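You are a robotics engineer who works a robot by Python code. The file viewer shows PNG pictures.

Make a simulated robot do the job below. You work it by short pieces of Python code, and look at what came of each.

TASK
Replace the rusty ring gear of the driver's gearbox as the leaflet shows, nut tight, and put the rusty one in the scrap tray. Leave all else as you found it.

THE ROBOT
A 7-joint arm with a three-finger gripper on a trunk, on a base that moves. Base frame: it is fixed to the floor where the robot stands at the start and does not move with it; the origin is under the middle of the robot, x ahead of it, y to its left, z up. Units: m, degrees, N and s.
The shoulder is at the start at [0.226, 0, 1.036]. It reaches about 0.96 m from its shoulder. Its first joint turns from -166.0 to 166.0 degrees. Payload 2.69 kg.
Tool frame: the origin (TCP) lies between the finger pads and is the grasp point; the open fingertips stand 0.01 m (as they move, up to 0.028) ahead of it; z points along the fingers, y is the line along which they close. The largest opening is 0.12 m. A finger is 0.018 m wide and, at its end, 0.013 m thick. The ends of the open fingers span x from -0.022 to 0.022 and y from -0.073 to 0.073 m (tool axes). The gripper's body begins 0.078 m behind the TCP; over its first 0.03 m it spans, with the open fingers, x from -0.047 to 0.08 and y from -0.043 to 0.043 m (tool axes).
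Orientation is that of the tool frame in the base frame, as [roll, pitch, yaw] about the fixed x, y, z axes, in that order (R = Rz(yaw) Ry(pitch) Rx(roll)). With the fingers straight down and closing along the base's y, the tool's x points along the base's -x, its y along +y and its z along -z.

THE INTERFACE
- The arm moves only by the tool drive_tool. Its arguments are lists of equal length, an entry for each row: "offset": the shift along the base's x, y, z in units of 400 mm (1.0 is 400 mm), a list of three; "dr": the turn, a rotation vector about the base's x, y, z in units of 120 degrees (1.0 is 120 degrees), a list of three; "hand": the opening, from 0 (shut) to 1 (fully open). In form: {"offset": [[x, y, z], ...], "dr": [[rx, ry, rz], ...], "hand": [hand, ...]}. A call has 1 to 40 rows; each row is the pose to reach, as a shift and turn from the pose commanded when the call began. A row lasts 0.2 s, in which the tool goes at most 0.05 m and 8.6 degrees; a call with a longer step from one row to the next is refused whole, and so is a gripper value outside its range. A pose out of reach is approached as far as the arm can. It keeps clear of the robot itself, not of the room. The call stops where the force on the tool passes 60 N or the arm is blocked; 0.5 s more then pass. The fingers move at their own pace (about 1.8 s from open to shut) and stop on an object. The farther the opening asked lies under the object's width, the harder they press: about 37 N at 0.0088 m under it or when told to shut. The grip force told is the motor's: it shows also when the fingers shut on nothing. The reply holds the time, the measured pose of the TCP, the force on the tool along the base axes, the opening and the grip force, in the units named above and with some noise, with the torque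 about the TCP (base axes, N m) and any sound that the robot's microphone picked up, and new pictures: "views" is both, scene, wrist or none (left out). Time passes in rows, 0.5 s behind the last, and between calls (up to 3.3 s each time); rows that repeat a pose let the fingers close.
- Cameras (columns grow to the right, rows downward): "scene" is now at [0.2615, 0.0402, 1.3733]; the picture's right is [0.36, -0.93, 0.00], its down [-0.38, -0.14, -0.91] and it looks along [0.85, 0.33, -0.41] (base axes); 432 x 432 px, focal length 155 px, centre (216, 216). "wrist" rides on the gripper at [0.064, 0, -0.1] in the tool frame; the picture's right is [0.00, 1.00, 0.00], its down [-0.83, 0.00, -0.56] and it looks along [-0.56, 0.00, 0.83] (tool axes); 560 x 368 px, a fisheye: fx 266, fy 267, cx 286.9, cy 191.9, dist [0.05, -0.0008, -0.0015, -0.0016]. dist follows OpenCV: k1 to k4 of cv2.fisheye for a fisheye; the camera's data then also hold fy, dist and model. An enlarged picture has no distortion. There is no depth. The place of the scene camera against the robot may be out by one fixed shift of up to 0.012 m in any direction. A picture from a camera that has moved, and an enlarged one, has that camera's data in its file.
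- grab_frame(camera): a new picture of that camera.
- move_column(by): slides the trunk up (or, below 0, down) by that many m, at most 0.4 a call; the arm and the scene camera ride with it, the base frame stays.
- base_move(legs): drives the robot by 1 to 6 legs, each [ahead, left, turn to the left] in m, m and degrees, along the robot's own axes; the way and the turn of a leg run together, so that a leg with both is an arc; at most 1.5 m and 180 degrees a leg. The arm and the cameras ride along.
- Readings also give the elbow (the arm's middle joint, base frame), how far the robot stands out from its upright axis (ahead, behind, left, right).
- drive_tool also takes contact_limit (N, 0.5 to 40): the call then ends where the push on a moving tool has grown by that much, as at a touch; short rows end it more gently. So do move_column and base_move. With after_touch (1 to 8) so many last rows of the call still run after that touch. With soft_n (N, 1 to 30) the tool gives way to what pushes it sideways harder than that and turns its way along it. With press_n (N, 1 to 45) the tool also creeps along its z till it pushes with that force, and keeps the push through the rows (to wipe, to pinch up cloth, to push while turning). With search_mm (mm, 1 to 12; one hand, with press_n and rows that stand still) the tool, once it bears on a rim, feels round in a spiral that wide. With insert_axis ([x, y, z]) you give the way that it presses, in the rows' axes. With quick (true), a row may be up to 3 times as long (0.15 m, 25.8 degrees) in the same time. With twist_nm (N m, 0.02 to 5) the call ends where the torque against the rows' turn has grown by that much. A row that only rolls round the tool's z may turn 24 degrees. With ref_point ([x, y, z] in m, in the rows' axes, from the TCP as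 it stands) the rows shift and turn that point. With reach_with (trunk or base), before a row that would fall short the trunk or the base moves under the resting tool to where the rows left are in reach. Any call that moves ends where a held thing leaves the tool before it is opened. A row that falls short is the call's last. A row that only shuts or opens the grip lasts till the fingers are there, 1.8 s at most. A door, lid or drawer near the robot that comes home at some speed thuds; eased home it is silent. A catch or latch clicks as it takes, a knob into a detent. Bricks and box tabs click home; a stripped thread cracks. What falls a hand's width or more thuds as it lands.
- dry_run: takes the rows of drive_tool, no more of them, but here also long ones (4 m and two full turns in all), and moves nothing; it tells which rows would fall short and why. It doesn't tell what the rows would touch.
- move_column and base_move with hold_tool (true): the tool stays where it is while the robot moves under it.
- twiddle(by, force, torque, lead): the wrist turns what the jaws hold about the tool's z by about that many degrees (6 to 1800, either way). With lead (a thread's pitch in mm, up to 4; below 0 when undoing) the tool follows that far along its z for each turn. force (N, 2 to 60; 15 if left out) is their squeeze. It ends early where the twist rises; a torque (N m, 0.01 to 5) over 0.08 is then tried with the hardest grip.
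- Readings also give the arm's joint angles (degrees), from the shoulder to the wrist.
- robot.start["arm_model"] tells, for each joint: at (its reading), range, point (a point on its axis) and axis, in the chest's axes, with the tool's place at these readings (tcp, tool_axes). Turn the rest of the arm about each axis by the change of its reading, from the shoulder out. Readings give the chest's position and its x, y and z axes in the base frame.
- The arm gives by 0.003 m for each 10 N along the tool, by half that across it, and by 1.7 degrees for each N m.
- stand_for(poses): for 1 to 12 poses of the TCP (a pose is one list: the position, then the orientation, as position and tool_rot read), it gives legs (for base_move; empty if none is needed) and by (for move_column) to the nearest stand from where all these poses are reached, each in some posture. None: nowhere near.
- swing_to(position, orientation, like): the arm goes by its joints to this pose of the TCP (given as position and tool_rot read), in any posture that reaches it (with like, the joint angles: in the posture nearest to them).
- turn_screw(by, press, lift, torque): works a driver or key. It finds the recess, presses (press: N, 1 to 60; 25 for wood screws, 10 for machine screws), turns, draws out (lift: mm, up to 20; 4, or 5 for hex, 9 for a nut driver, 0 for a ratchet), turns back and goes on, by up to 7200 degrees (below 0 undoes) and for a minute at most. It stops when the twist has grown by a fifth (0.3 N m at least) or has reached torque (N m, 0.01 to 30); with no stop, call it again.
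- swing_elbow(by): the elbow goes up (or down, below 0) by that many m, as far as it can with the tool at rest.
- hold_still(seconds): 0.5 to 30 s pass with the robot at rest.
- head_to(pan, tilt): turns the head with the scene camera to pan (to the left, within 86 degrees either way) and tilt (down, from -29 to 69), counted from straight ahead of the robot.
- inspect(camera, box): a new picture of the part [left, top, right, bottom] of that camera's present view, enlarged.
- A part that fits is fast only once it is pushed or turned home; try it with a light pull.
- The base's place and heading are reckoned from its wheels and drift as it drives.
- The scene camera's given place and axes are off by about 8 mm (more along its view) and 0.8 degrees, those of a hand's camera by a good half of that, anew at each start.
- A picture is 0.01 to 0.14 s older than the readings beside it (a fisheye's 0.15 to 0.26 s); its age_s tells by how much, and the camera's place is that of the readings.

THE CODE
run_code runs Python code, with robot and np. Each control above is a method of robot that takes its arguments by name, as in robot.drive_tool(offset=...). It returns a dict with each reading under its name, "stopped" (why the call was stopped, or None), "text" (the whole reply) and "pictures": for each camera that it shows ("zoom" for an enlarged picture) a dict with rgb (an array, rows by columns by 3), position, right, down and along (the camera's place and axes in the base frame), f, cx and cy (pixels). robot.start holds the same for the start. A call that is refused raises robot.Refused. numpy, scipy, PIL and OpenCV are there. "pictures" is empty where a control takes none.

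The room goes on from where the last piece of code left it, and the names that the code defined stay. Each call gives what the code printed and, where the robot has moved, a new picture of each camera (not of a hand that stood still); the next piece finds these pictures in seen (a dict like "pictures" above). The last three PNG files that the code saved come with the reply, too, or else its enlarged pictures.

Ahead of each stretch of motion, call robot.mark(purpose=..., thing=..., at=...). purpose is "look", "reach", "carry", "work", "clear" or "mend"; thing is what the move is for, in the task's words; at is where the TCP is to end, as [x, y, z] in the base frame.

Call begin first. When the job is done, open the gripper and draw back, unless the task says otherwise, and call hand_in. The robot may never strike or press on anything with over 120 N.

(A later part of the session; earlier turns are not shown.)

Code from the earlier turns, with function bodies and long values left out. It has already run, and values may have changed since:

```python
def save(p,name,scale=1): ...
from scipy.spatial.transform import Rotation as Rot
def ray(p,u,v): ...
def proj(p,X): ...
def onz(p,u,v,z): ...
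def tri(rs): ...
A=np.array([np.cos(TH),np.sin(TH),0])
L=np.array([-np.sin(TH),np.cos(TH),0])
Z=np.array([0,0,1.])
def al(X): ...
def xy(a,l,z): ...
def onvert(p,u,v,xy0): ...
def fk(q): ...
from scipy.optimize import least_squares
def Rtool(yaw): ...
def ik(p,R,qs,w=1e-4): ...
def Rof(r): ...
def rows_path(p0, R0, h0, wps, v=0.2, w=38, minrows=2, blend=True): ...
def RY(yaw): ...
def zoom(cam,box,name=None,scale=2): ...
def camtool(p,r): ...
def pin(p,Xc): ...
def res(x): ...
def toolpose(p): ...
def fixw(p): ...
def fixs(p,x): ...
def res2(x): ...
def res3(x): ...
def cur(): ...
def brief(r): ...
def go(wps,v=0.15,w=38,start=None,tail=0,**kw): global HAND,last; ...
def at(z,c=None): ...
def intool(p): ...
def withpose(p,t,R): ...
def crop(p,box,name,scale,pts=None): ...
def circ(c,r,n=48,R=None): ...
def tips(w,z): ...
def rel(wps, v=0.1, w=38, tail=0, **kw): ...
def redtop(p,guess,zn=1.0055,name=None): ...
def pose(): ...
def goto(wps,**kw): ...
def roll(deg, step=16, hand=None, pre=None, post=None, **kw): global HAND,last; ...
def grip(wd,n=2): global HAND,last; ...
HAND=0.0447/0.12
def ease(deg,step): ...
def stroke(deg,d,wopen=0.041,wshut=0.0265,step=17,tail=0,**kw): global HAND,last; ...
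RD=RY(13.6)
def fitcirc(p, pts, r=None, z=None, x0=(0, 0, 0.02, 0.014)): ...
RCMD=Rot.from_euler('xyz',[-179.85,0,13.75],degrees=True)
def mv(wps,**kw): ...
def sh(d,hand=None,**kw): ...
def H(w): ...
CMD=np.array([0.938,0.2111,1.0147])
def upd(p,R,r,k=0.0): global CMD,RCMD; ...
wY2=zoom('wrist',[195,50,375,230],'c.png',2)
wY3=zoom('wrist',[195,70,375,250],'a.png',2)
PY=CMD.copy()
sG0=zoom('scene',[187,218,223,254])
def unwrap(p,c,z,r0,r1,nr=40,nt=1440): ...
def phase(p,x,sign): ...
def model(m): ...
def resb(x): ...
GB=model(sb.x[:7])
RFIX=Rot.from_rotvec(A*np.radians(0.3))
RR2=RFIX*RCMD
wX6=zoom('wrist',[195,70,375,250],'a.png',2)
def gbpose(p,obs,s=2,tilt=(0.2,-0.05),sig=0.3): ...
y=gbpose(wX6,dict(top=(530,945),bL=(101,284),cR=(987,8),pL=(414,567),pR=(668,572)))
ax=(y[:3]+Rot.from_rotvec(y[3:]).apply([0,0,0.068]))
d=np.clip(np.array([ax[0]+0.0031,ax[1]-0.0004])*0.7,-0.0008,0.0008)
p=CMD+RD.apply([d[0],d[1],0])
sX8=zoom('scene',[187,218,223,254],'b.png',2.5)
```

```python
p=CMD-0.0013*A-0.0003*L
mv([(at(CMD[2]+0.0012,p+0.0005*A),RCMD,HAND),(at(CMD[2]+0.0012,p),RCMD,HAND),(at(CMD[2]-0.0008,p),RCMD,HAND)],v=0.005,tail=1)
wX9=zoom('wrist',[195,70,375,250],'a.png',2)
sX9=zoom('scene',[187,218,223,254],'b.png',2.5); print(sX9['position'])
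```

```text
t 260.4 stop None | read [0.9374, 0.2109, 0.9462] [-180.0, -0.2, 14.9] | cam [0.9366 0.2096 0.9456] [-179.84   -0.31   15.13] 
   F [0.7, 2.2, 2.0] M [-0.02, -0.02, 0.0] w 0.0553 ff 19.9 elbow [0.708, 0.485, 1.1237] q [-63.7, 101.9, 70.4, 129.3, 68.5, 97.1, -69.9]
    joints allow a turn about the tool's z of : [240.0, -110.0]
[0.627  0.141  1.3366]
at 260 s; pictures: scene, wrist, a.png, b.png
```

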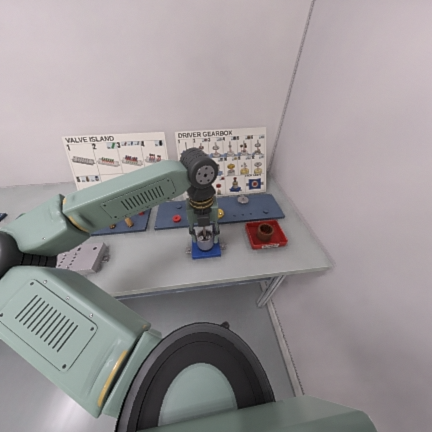

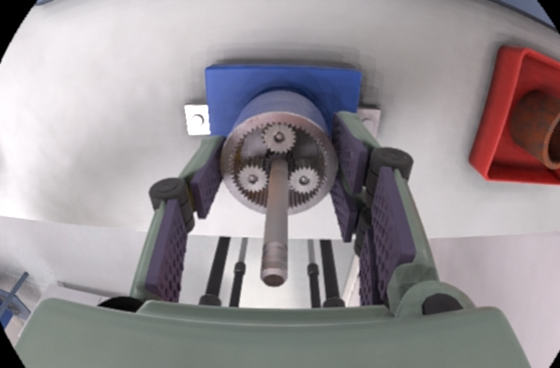

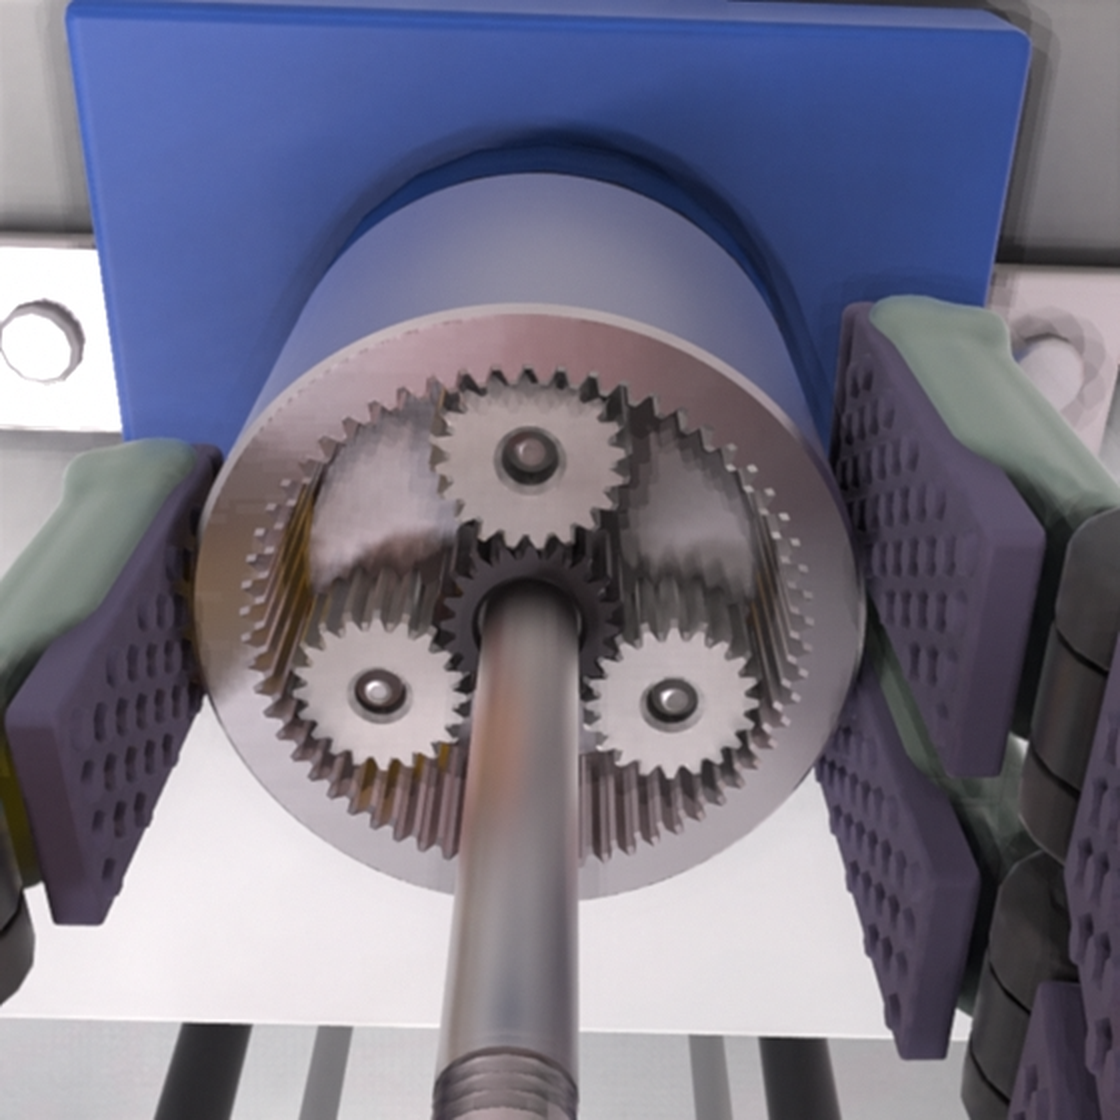

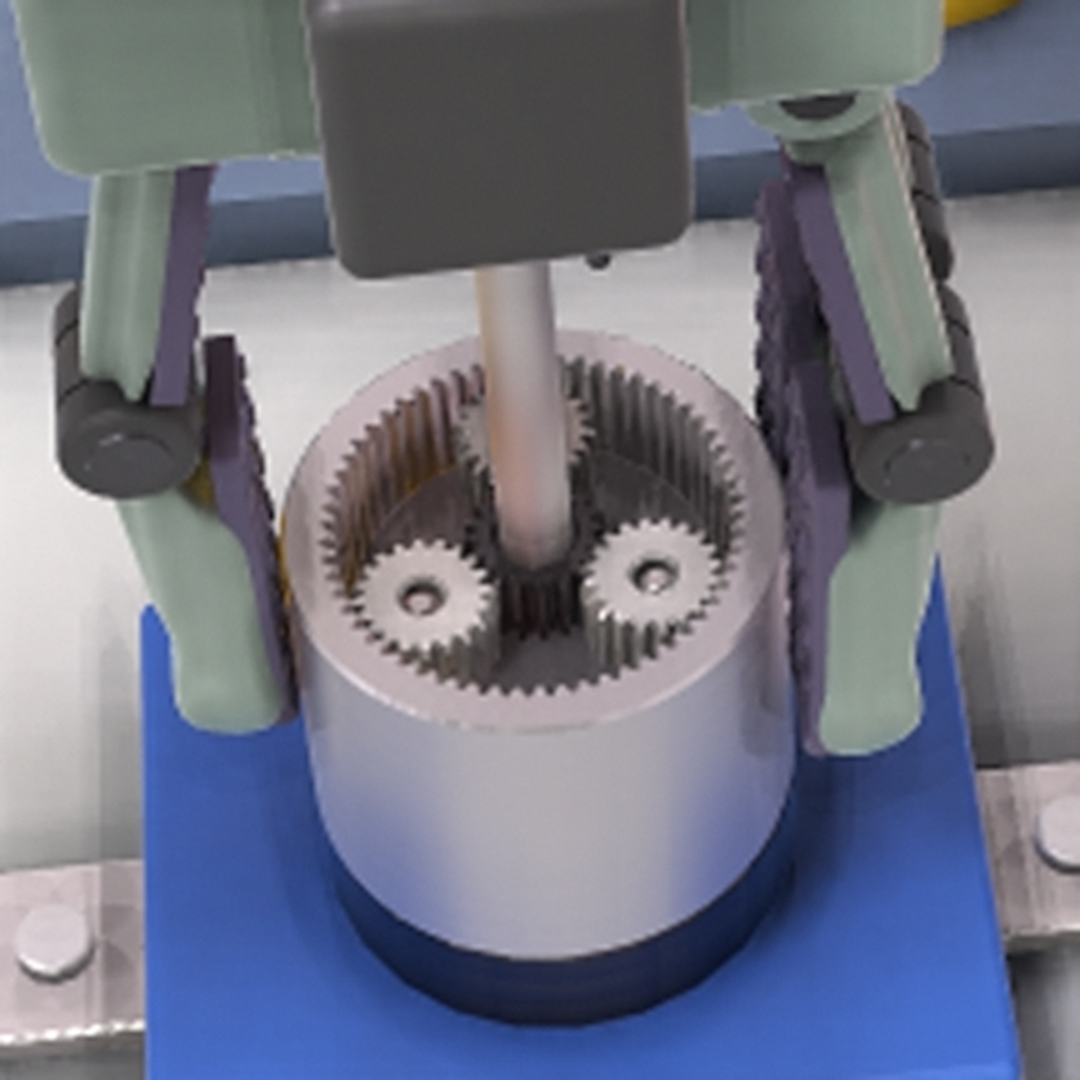

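```python
robot.mark(purpose='clear',thing='new ring gear',at=at(1.04,CMD).tolist())
CMD[2]=0.9445
sh(0.0012*Z,H(0.069),v=0.004)
wX10=zoom('wrist',[195,70,375,250],'c.png',2)
RD=RFIX*RY(13.6); p=CMD.copy(); print(PY,p)
robot.mark(purpose='reach',thing='yellow ball disc',at=at(0.9043,PY).tolist())
mv([(at(1.038,p),RD,HAND),(at(1.042,p+0.2*(PY-p)),RD,HAND),(at(1.01,p+0.65*(PY-p)),RD,HAND),(at(0.96,p+0.97*(PY-p)),RD,HAND),(at(0.928,PY),RD,HAND)],v=0.15,tail=1)
wE=zoom('wrist',[195,70,375,250],'a.png',2)
sG1=zoom('scene',[187,218,223,254],'b.png',2.5); print(sG1['position'])
```

```text
t 262.4 stop None | read [0.9354, 0.2092, 0.9446] [-180.0, -0.2, 14.9] | cam [0.9354 0.209  0.9459] [-179.84   -0.38   15.15] 
   F [0.0, 0.8, -0.3] M [0.03, -0.01, 0.02] w 0.0682 ff 0.0 elbow [0.708, 0.485, 1.1237] q [-63.7, 101.9, 70.5, 129.5, 68.5, 97.0, -70.1]
    joints allow a turn about the tool's z of : [240.0, -110.0]
[1.1054 0.188  0.9043] [0.9364 0.2109 0.9457]
t 265.4 stop None | read [1.1055, 0.1873, 0.9273] [-180.0, -0.1, 13.6] | cam [1.1047 0.1858 0.9268] [-179.94   -0.12   13.79] 
   F [-0.2, -0.2, -0.1] M [-0.03, -0.01, 0.02] w 0.0682 ff 0.1 elbow [0.8293, 0.4143, 1.1216] q [-41.0, 102.8, 82.7, 98.4, 76.3, 95.2, -58.4]
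    joints allow a turn about the tool's z of : [230.0, -120.0]
[0.6273 0.1409 1.3357]
at 265 s; pictures: scene, wrist, c.png, a.png, b.png
```

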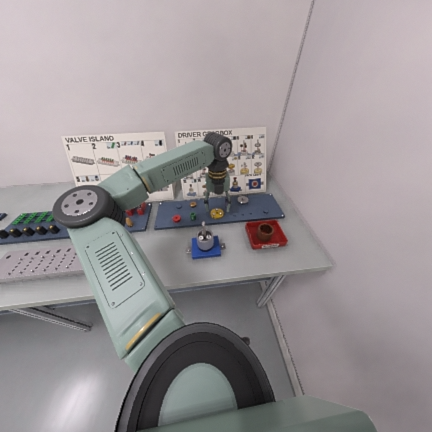

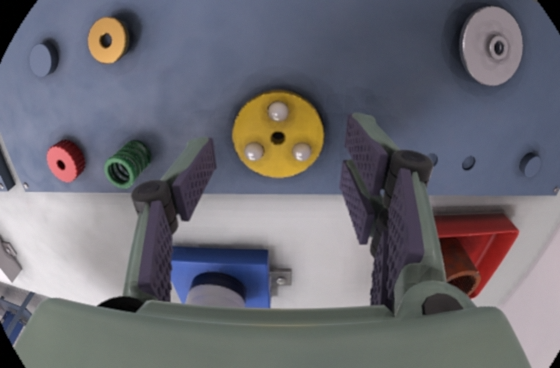

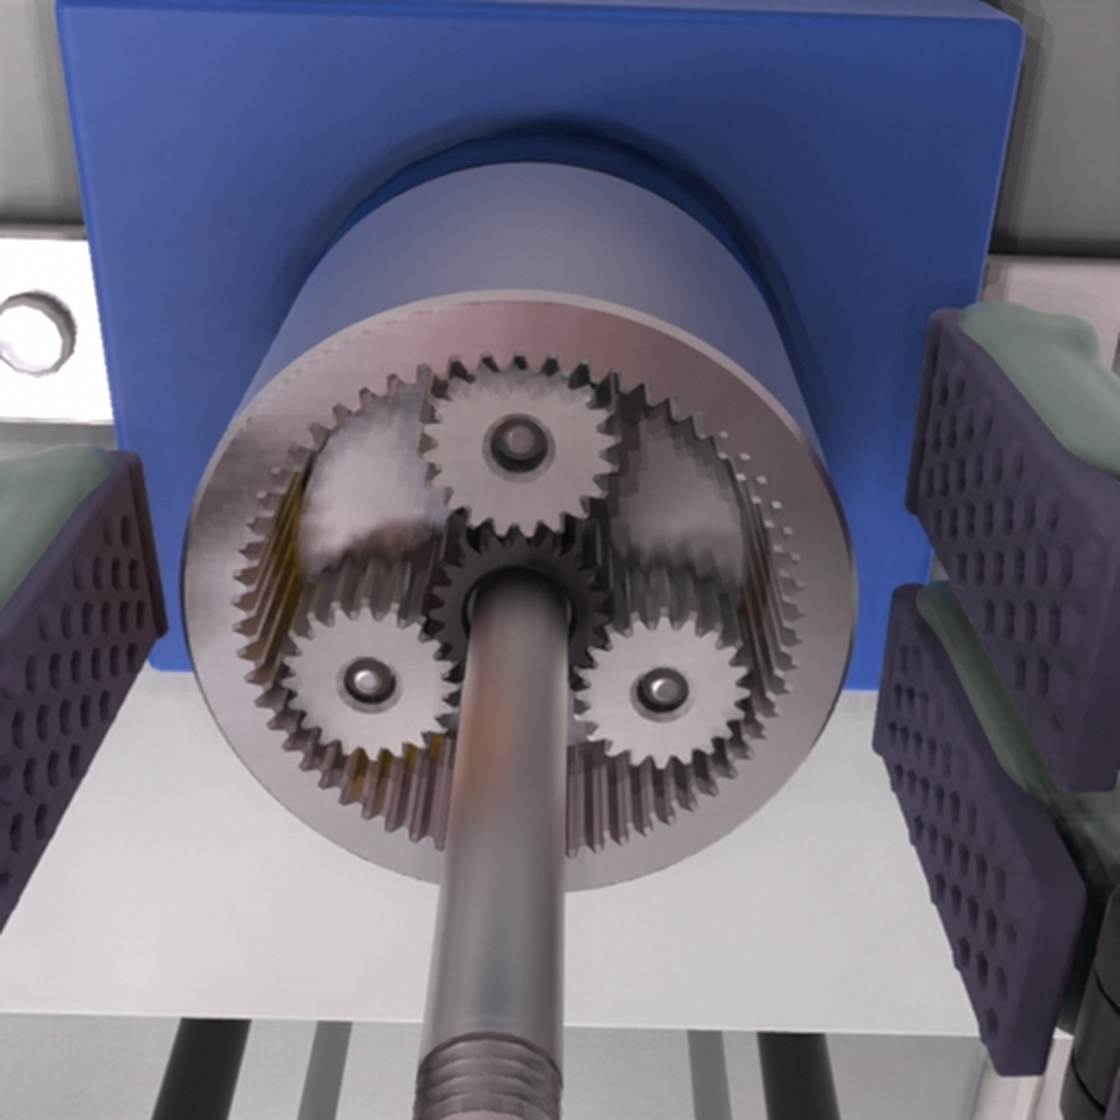

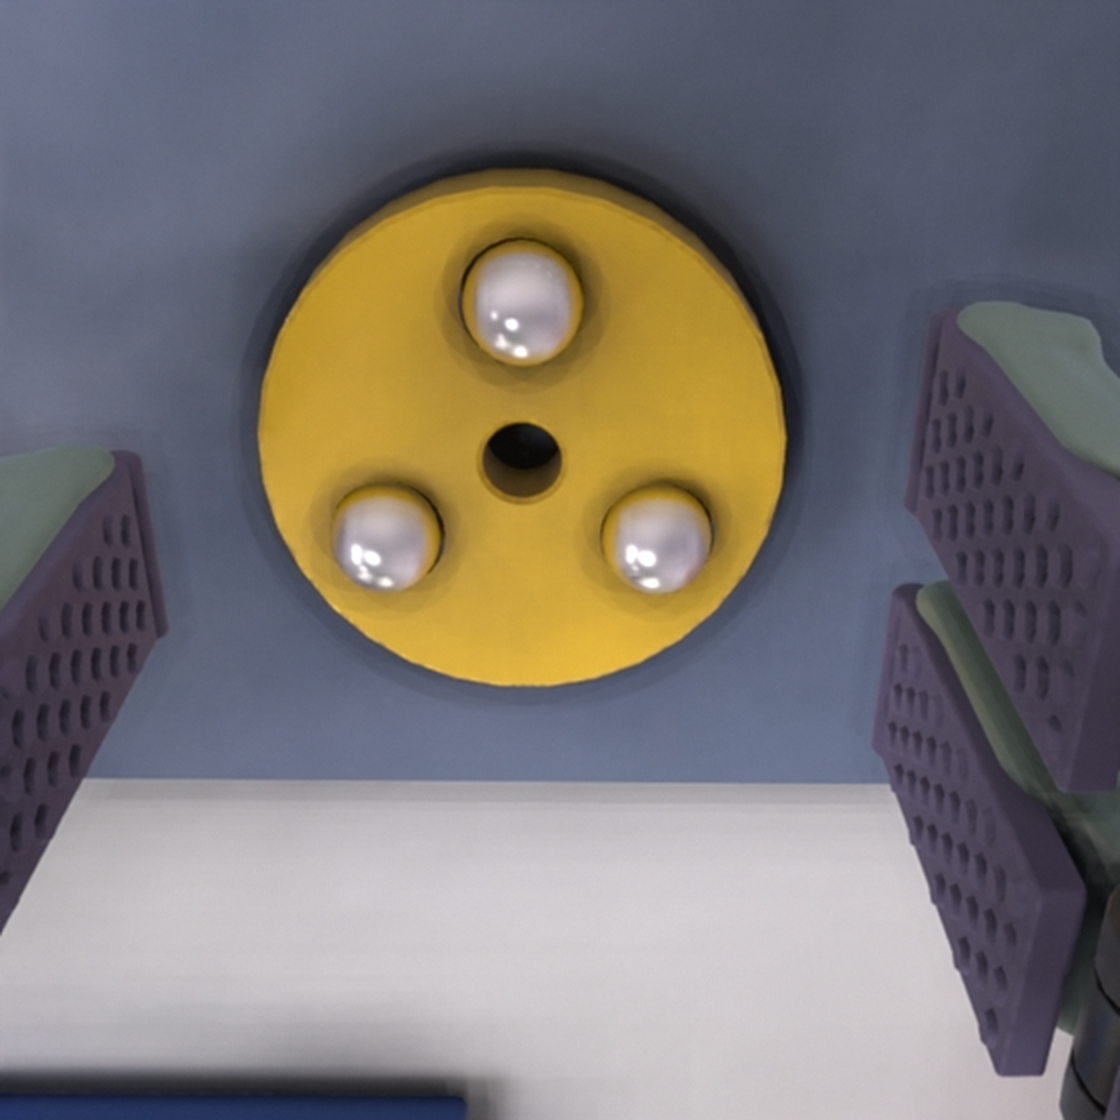

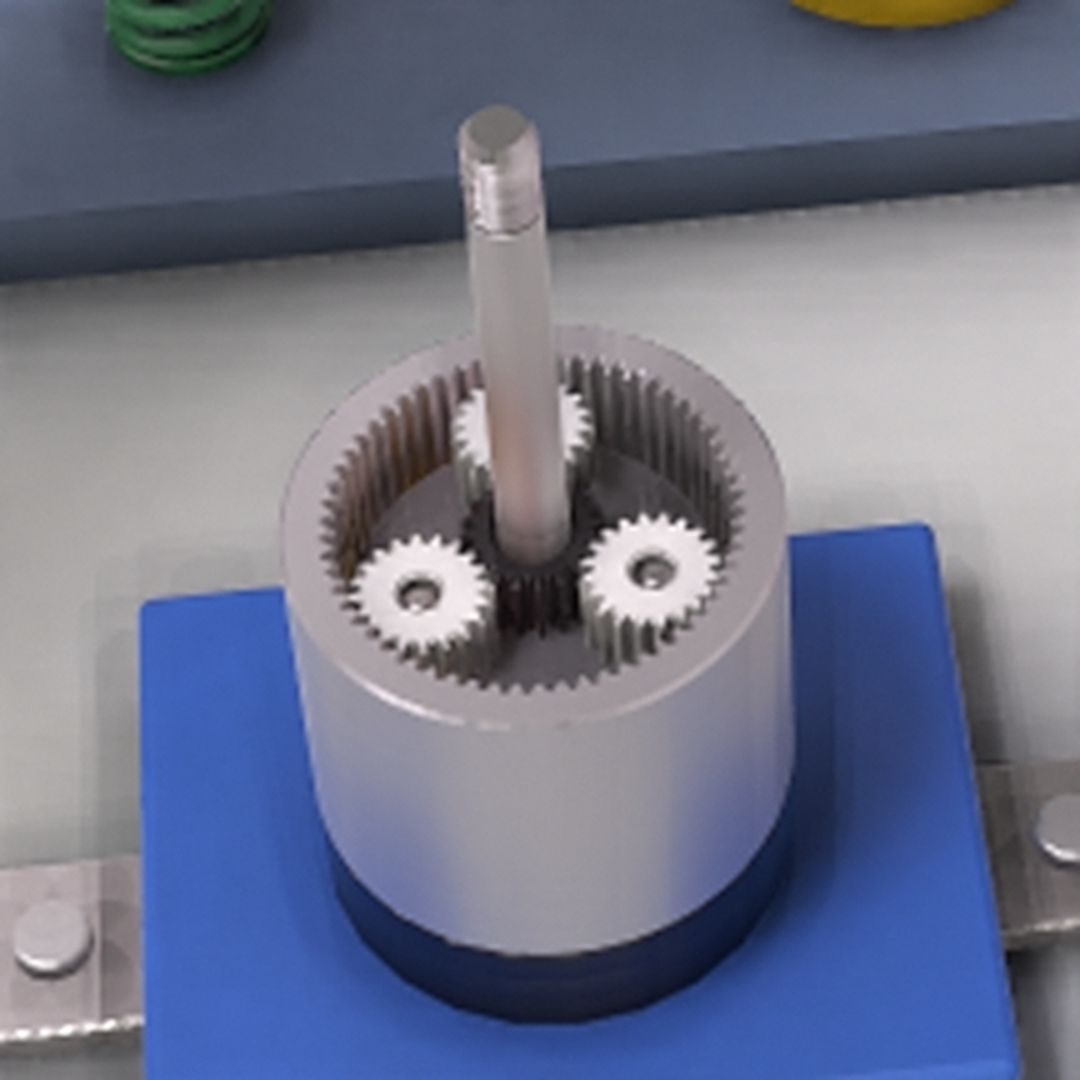

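```python
xr,e=fitcirc(intool(wY3),np.array([(229,545),(836,545),(530,262),(535,821),(320,742),(748,742)])/2,z=0.020,x0=(0,0,0.02,0.027)); print('ref',xr,e)
x,e=fitcirc(intool(wE),np.array([(258,440),(787,440),(522,185),(524,687),(335,612),(712,612)])/2,r=xr[3],x0=(0,0,0.04,0.027)); print(x,e)
d=x[:3]-xr[:3]; print(d)
print(onz(intool(wY3),530/2,575/2,0.020),onz(intool(wE),522/2,462/2,x[2]))
p=CMD+RD.apply(d); p[2]=max(p[2],0.9045); print(p)
mv([(at(CMD[2]-0.008,p),RD,H(0.066)),(p,RD,H(0.063))],v=0.025,contact_limit=4)
wE=zoom('wrist',[195,70,375,250],'a.png',2)
```

```text
ref [-0.0003  0.0005  0.02    0.0273] 0.2500719187122531
[ 0.0002 -0.0012  0.0454  0.0273] 0.13301397004831725
[ 0.0005 -0.0017  0.0254]
[-0.0004  0.0003  0.02  ] [ 0.     -0.0011  0.0454]
[1.1054 0.1899 0.9045]
t 267.4 stop None | read [1.1054, 0.1912, 0.9018] [179.9, -0.1, 13.6] | cam [1.1039 0.189  0.9032] [-179.98   -0.25   13.8 ] 
   F [0.3, 0.2, 0.6] M [-0.02, 0.03, 0.0] w 0.0636 ff 0.0 elbow [0.8265, 0.4197, 1.1073] q [-41.7, 101.1, 84.7, 99.8, 78.2, 93.3, -58.5]
    joints allow a turn about the tool's z of : [230.0, -120.0]
at 267 s; pictures: scene, wrist, a.png
```

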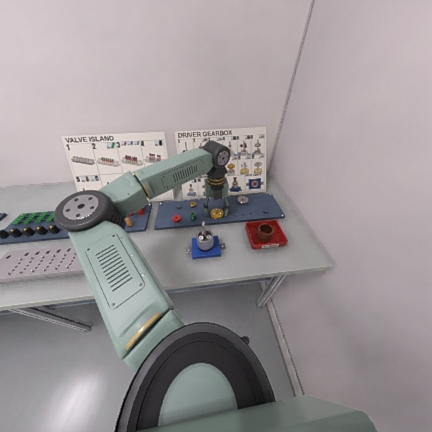

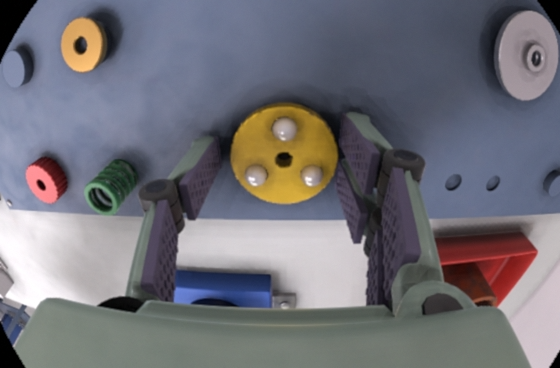

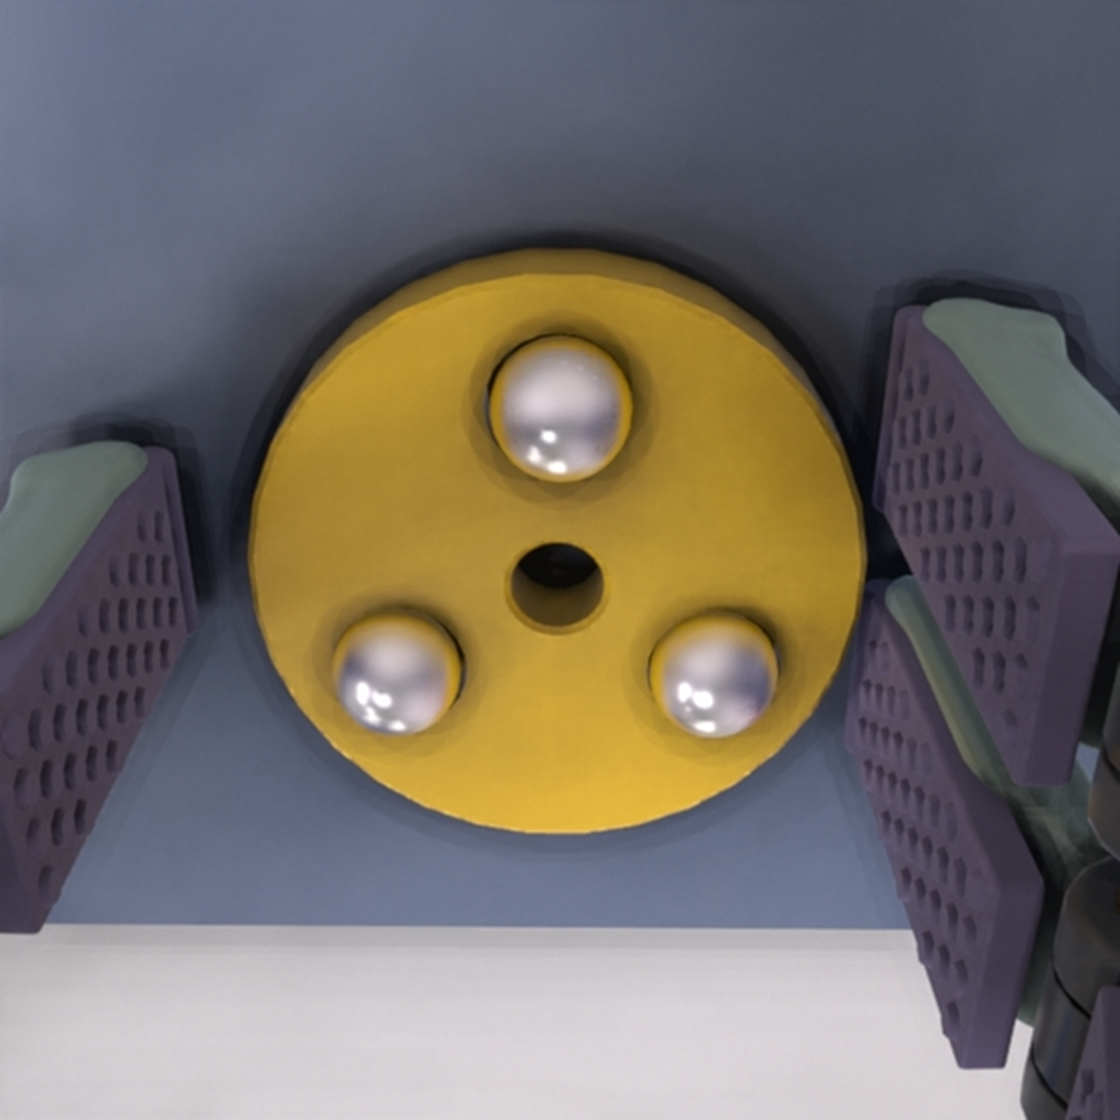

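```python
sh(-0.0021*L+0.0015*Z-0.0002*A,H(0.060),v=0.008)
grip(0.0495,n=1)
wY4=zoom('wrist',[195,70,375,250],'a.png',2)
```

```text
t 268.2 stop None | read [1.1053, 0.1873, 0.9034] [179.9, -0.1, 13.6] | cam [1.1046 0.1862 0.9041] [-179.95   -0.12   13.89] 
   F [0.6, 0.0, -0.9] M [0.0, 0.0, 0.01] w 0.0596 ff 0.0 elbow [0.826, 0.4177, 1.1093] q [-41.2, 101.3, 84.6, 99.5, 78.0, 93.4, -58.7]
    joints allow a turn about the tool's z of : [230.0, -120.0]
t 269.0 stop None | read [1.1054, 0.1873, 0.9036] [179.9, -0.1, 13.6] | cam [1.1047 0.1862 0.9043] [-179.97   -0.12   13.9 ] 
   F [0.4, 0.0, 0.0] M [-0.02, -0.04, -0.01] w 0.0557 ff 21.2 elbow [0.826, 0.4177, 1.1093] q [-41.2, 101.3, 84.6, 99.4, 78.0, 93.4, -58.7]
    mean force : [-0.13, 0.23, 0.4]
    joints allow a turn about the tool's z of : [230.0, -120.0]
at 269 s; pictures: scene, wrist, a.png
```

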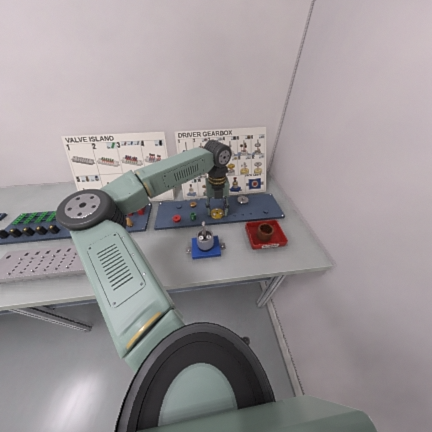

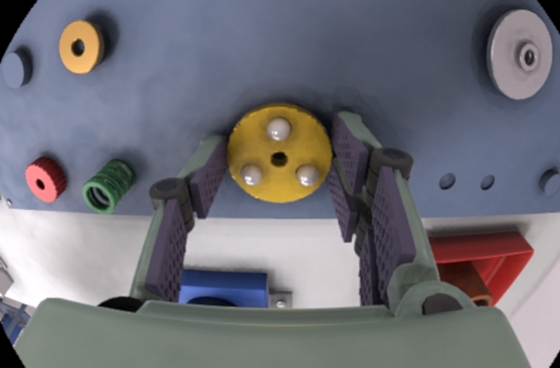

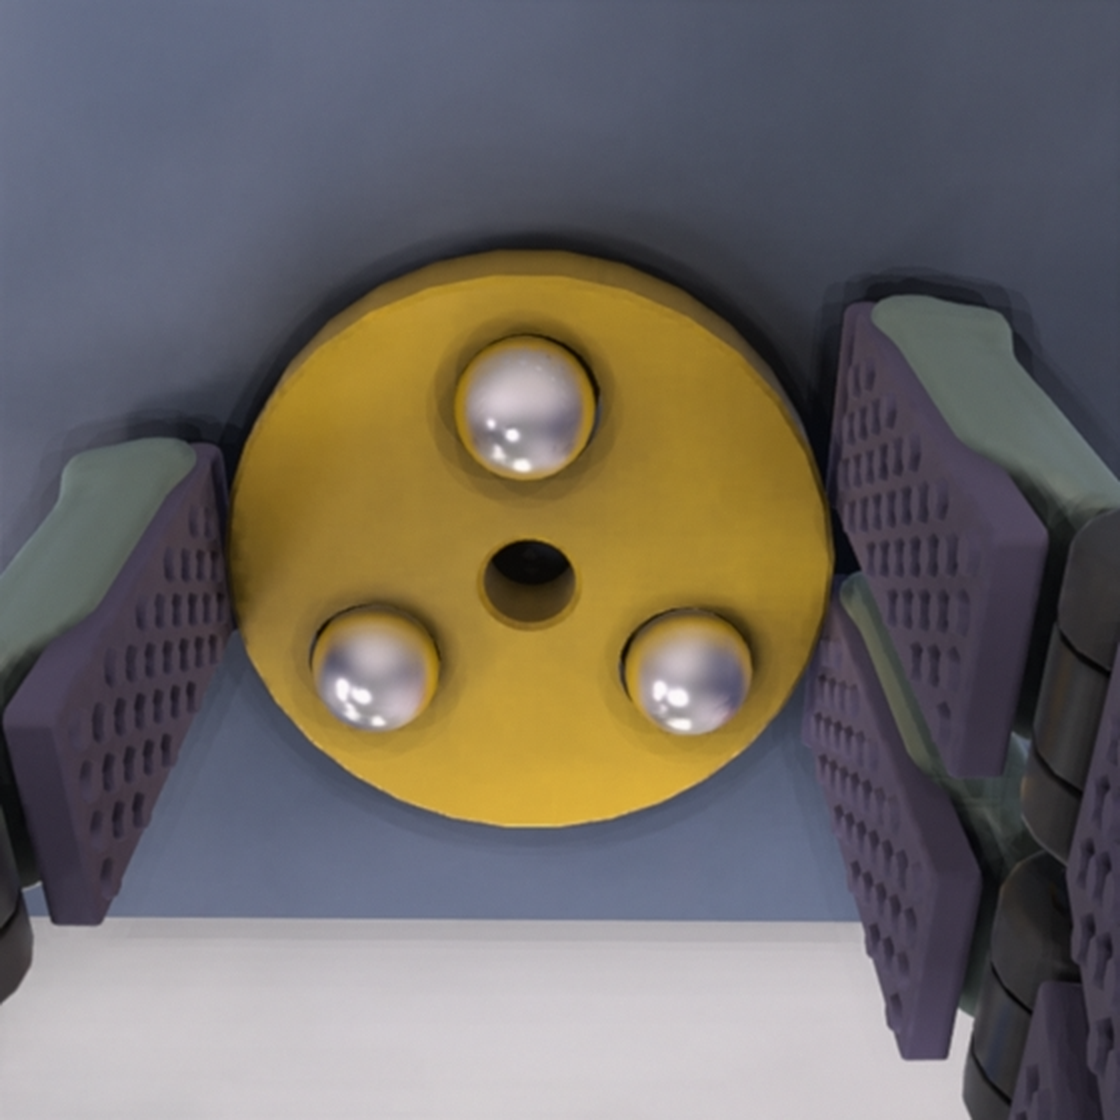

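```python
p=CMD.copy(); T=np.array([0.9381,0.2111,0])+0.0006*A
robot.mark(purpose='carry',thing='yellow ball disc',at=at(1.039,T).tolist())
mv([(at(0.95,p),RD,HAND),(at(1.015,p+0.35*(T-p)),RD,HAND),(at(1.05,p+0.75*(T-p)),RD,HAND),(at(1.05,T),RD,HAND)],v=0.10)
sh([0,0,-0.008],v=0.015,tail=1)
wY5=zoom('wrist',[195,50,375,230],'a.png',2)
sY5=zoom('scene',[180,205,230,255],'b.png',2.5)
```

```text
t 272.4 stop None | read [0.9385, 0.2108, 1.048] [179.9, -0.1, 13.6] | cam [0.9367 0.2111 1.0485] [179.96  -0.12  13.89] 
   F [-0.8, -0.3, -0.2] M [0.03, 0.01, -0.01] w 0.0557 ff 21.0 elbow [0.7056, 0.4662, 1.174] q [-62.7, 109.5, 59.4, 119.4, 57.1, 104.7, -66.0]
    joints allow a turn about the tool's z of : [240.0, -50.0]
t 273.8 stop None | read [0.938, 0.21, 1.0405] [179.9, -0.1, 13.6] | cam [0.9384 0.21   1.0415] [-179.98   -0.13   13.85] 
   F [-0.4, 1.2, -0.1] M [-0.01, 0.03, 0.01] w 0.0557 ff 20.6 elbow [0.7048, 0.4685, 1.1736] q [-62.7, 109.1, 60.2, 120.1, 57.7, 104.1, -66.1]
    joints allow a turn about the tool's z of : [240.0, -60.0]
at 274 s; pictures: scene, wrist, a.png, b.png
```

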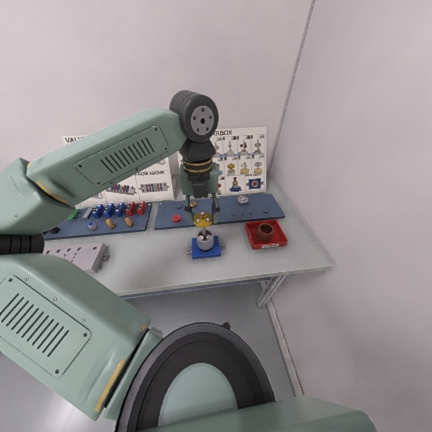

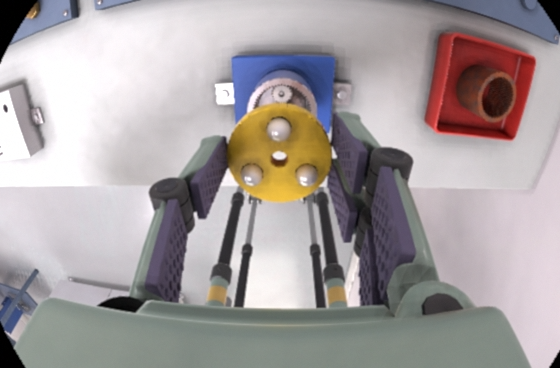

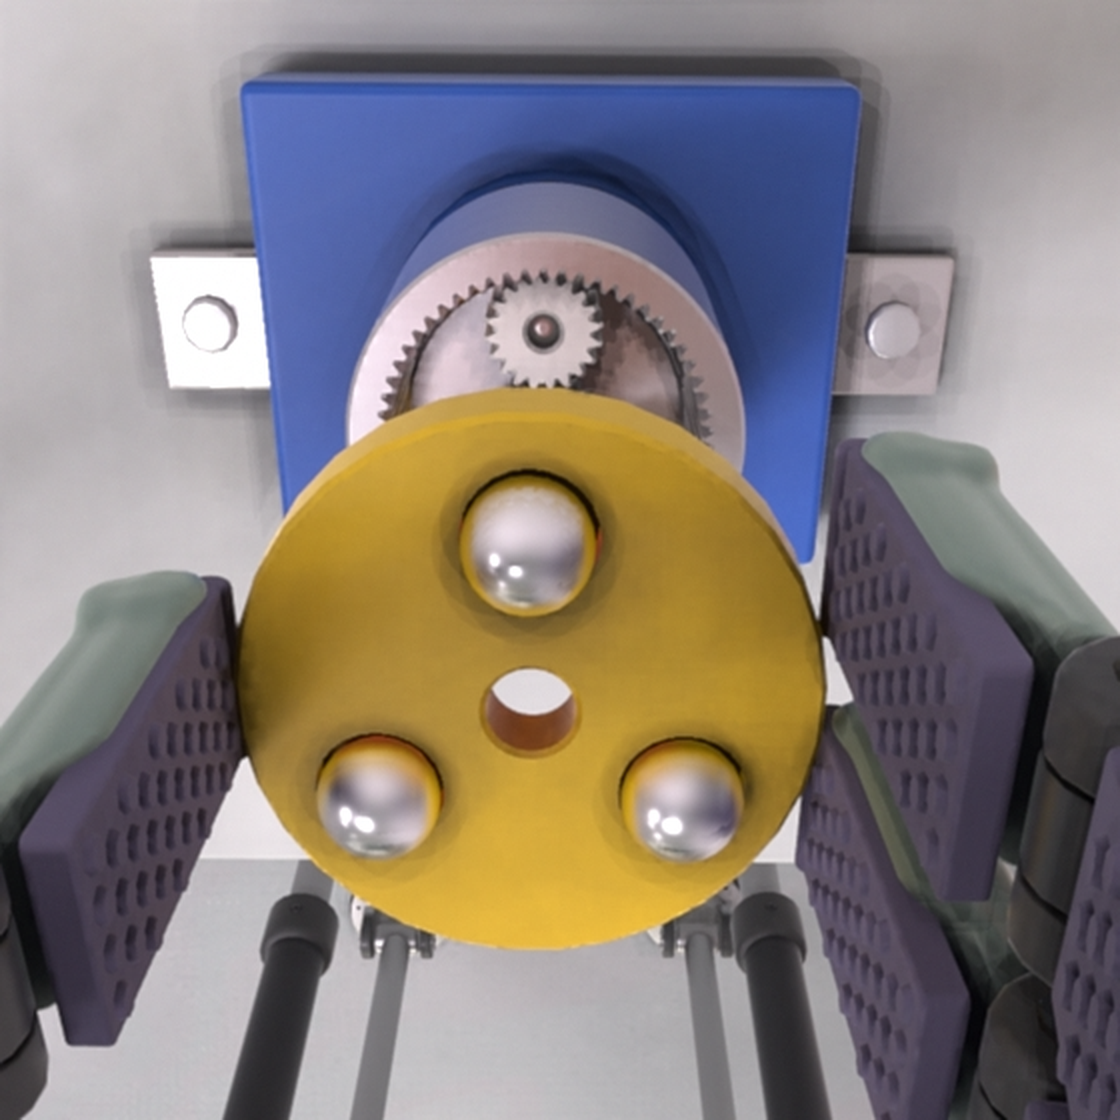

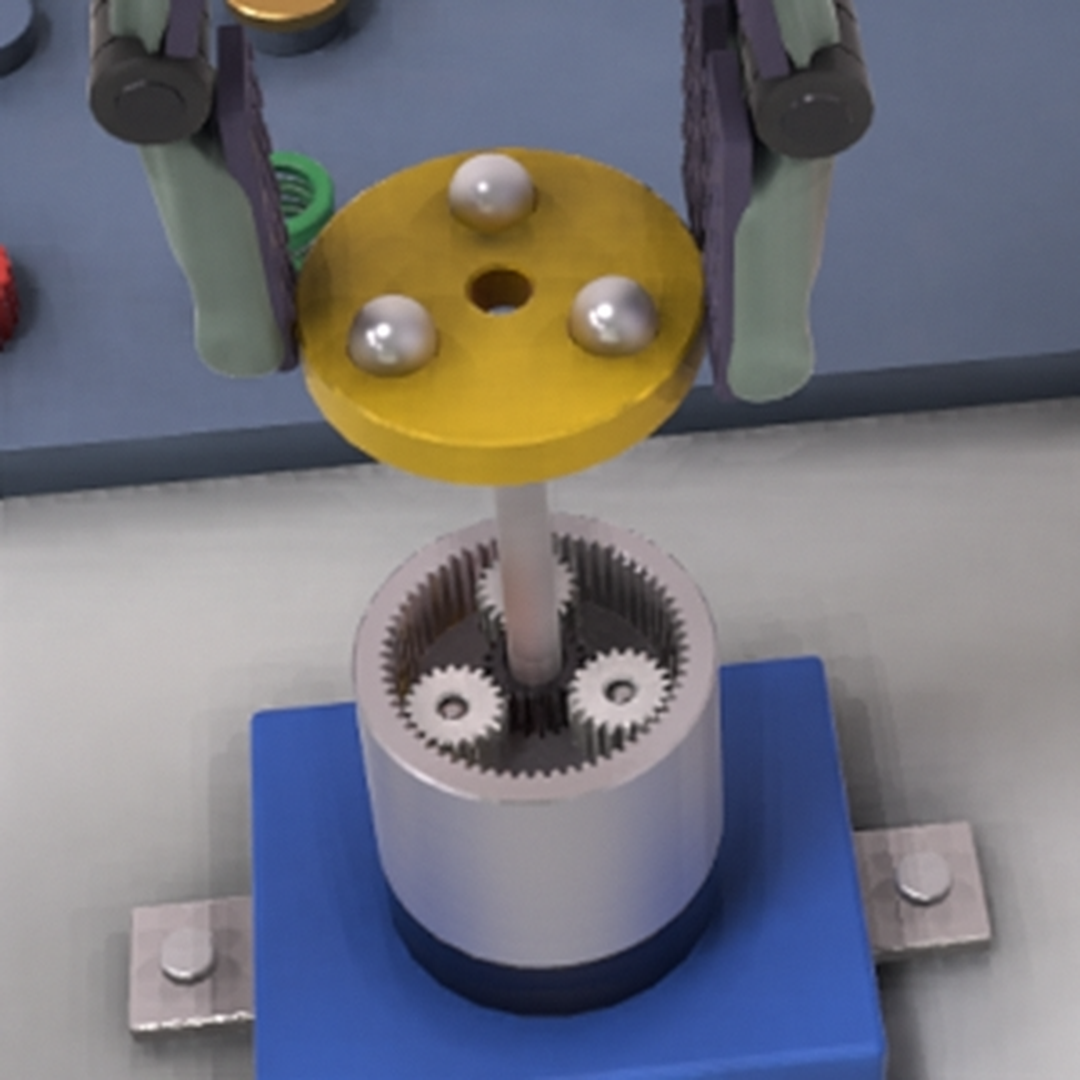

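```python
y0=gbpose(wY2,dict(bL=(203,327),bR=(891,329),cL=(236,92),cR=(856,92),pF=(542,329)),tilt=(0.36,-0.22),sig=0.1)
y1=gbpose(wY5,dict(bL=(209,324),bR=(893,330),cL=(241,91),cR=(861,93),pF=(543,330)),tilt=(0.18,-0.08),sig=0.1)
h0=onz(intool(wY2),532/2,703/2,0.020); h1=onz(intool(wY5),530/2,712/2,0.0203); print(h0,h1)
print('move (tool)',((y1[:3]-h1)-(y0[:3]-h0))*1000)
```

```text
top [-2.95  0.08 42.56] rot [ 0.37 -0.24  0.03] axis at planets [ -3.23  -0.36 110.56] res 0.54
top [-3.49 -0.01 43.79] rot [ 0.1  -0.07  0.24] axis at planets [ -3.57  -0.12 111.79] res 1.15
[-0.0003  0.0004  0.02  ] [-0.0014  0.0002  0.0203]
move (tool) [0.5295 0.1148 0.9291]
at 274 s; pictures: none, as the robot has not moved
```

```python
p=CMD+0.0005*A-0.0002*L
robot.mark(purpose='work',thing='yellow ball disc onto the shaft',at=at(0.969,p).tolist())
mv([(at(CMD[2]-0.003,p),RD,HAND),(at(CMD[2]-0.026,p),RD,HAND)],v=0.01,contact_limit=3)
wY6=zoom('wrist',[195,70,375,250],'a.png',2)
sY6=zoom('scene',[180,205,230,255],'b.png',2.5)
```

```text
t 277.1 stop stopped in row 14: the force on the tool changed by as much as was asked; the commanded pose now lies on the row's line, as far along as the tool got | read [0.9387, 0.2096, 1.0221] [179.9, -0.1, 13.6] | cam [0.9383 0.209  1.0221] [179.89  -0.1   13.8 ] 
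   F [-0.3, -0.1, -0.4] M [-0.02, 0.01, 0.01] w 0.0557 ff 21.5 elbow [0.7064, 0.4705, 1.1581] q [-62.6, 107.2, 62.0, 122.2, 59.9, 102.9, -66.9]
    joints allow a turn about the tool's z of : [240.0, -60.0]
    stopped in row 14 : the force on the tool changed by as much as was asked; the commanded pose now lies on the row's line, as far along as the tool got
at 277 s; pictures: scene, wrist, a.png, b.png
```

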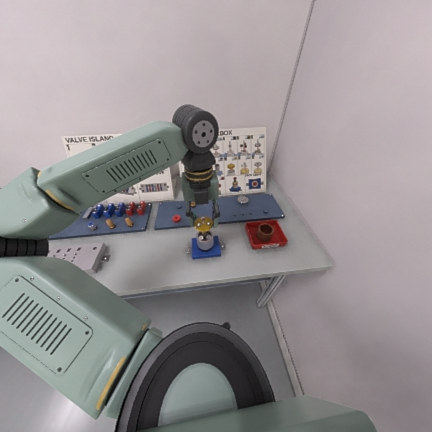

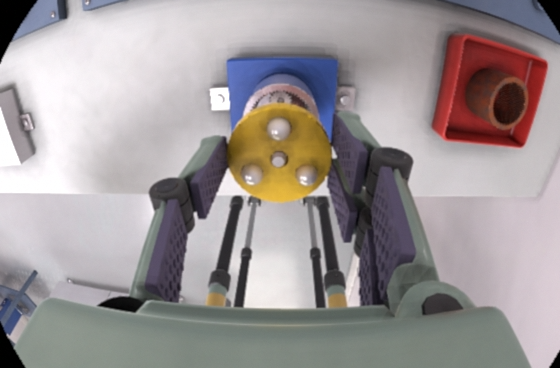

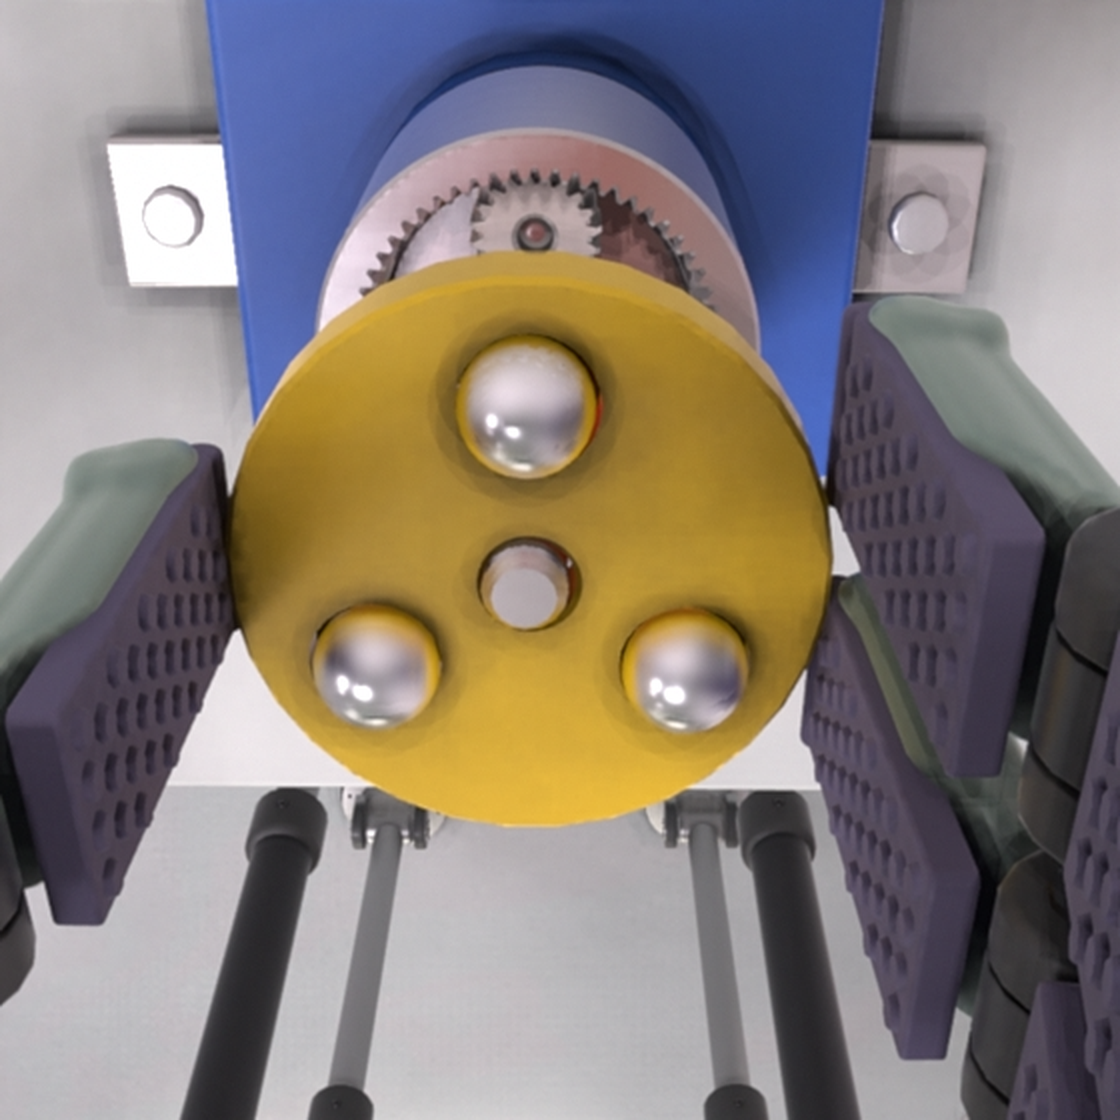

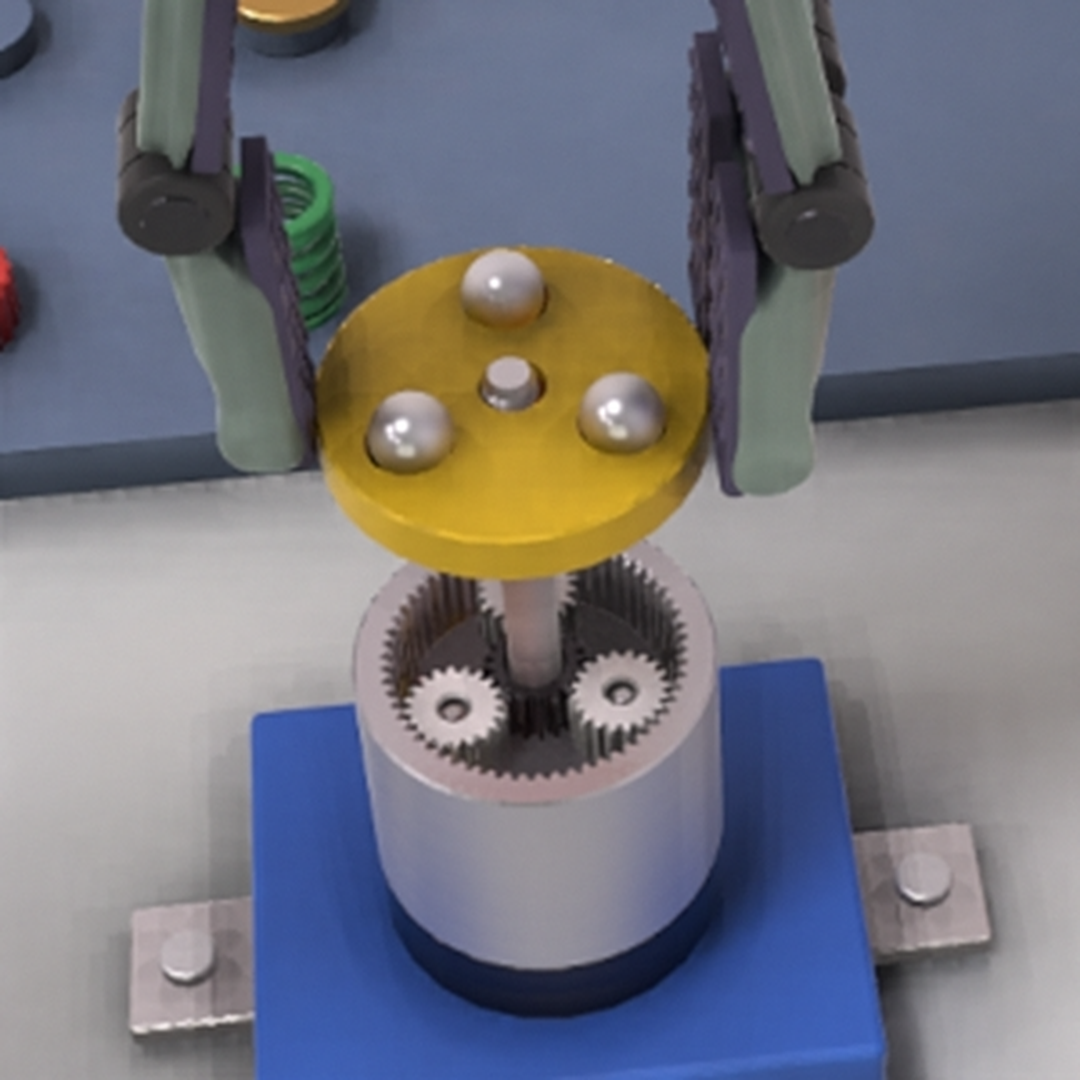

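```python
p=CMD+0.0003*L
mv([(at(CMD[2]-0.002,p),RD,HAND),(at(0.9635,p),RD,HAND)],v=0.016,contact_limit=5)
wY7=zoom('wrist',[195,70,375,250],'a.png',2)
sY7=zoom('scene',[180,205,230,255],'b.png',2.5)
```

```text
t 278.7 stop stopped in row 5: the force on the tool changed by as much as was asked; the commanded pose now lies on the row's line, as far along as the tool got | read [0.9385, 0.211, 1.0179] [179.9, -0.1, 13.6] | cam [0.9386 0.2093 1.0174] [-179.92   -0.14   13.82] 
   F [-0.2, 0.4, -0.8] M [0.02, 0.01, -0.03] w 0.0557 ff 21.1 elbow [0.7101, 0.4705, 1.1578] q [-62.7, 107.0, 62.4, 122.5, 60.3, 102.5, -66.9]
    joints allow a turn about the tool's z of : [240.0, -70.0]
    stopped in row 5 : the force on the tool changed by as much as was asked; the commanded pose now lies on the row's line, as far along as the tool got
at 279 s; pictures: scene, wrist, a.png, b.png
```

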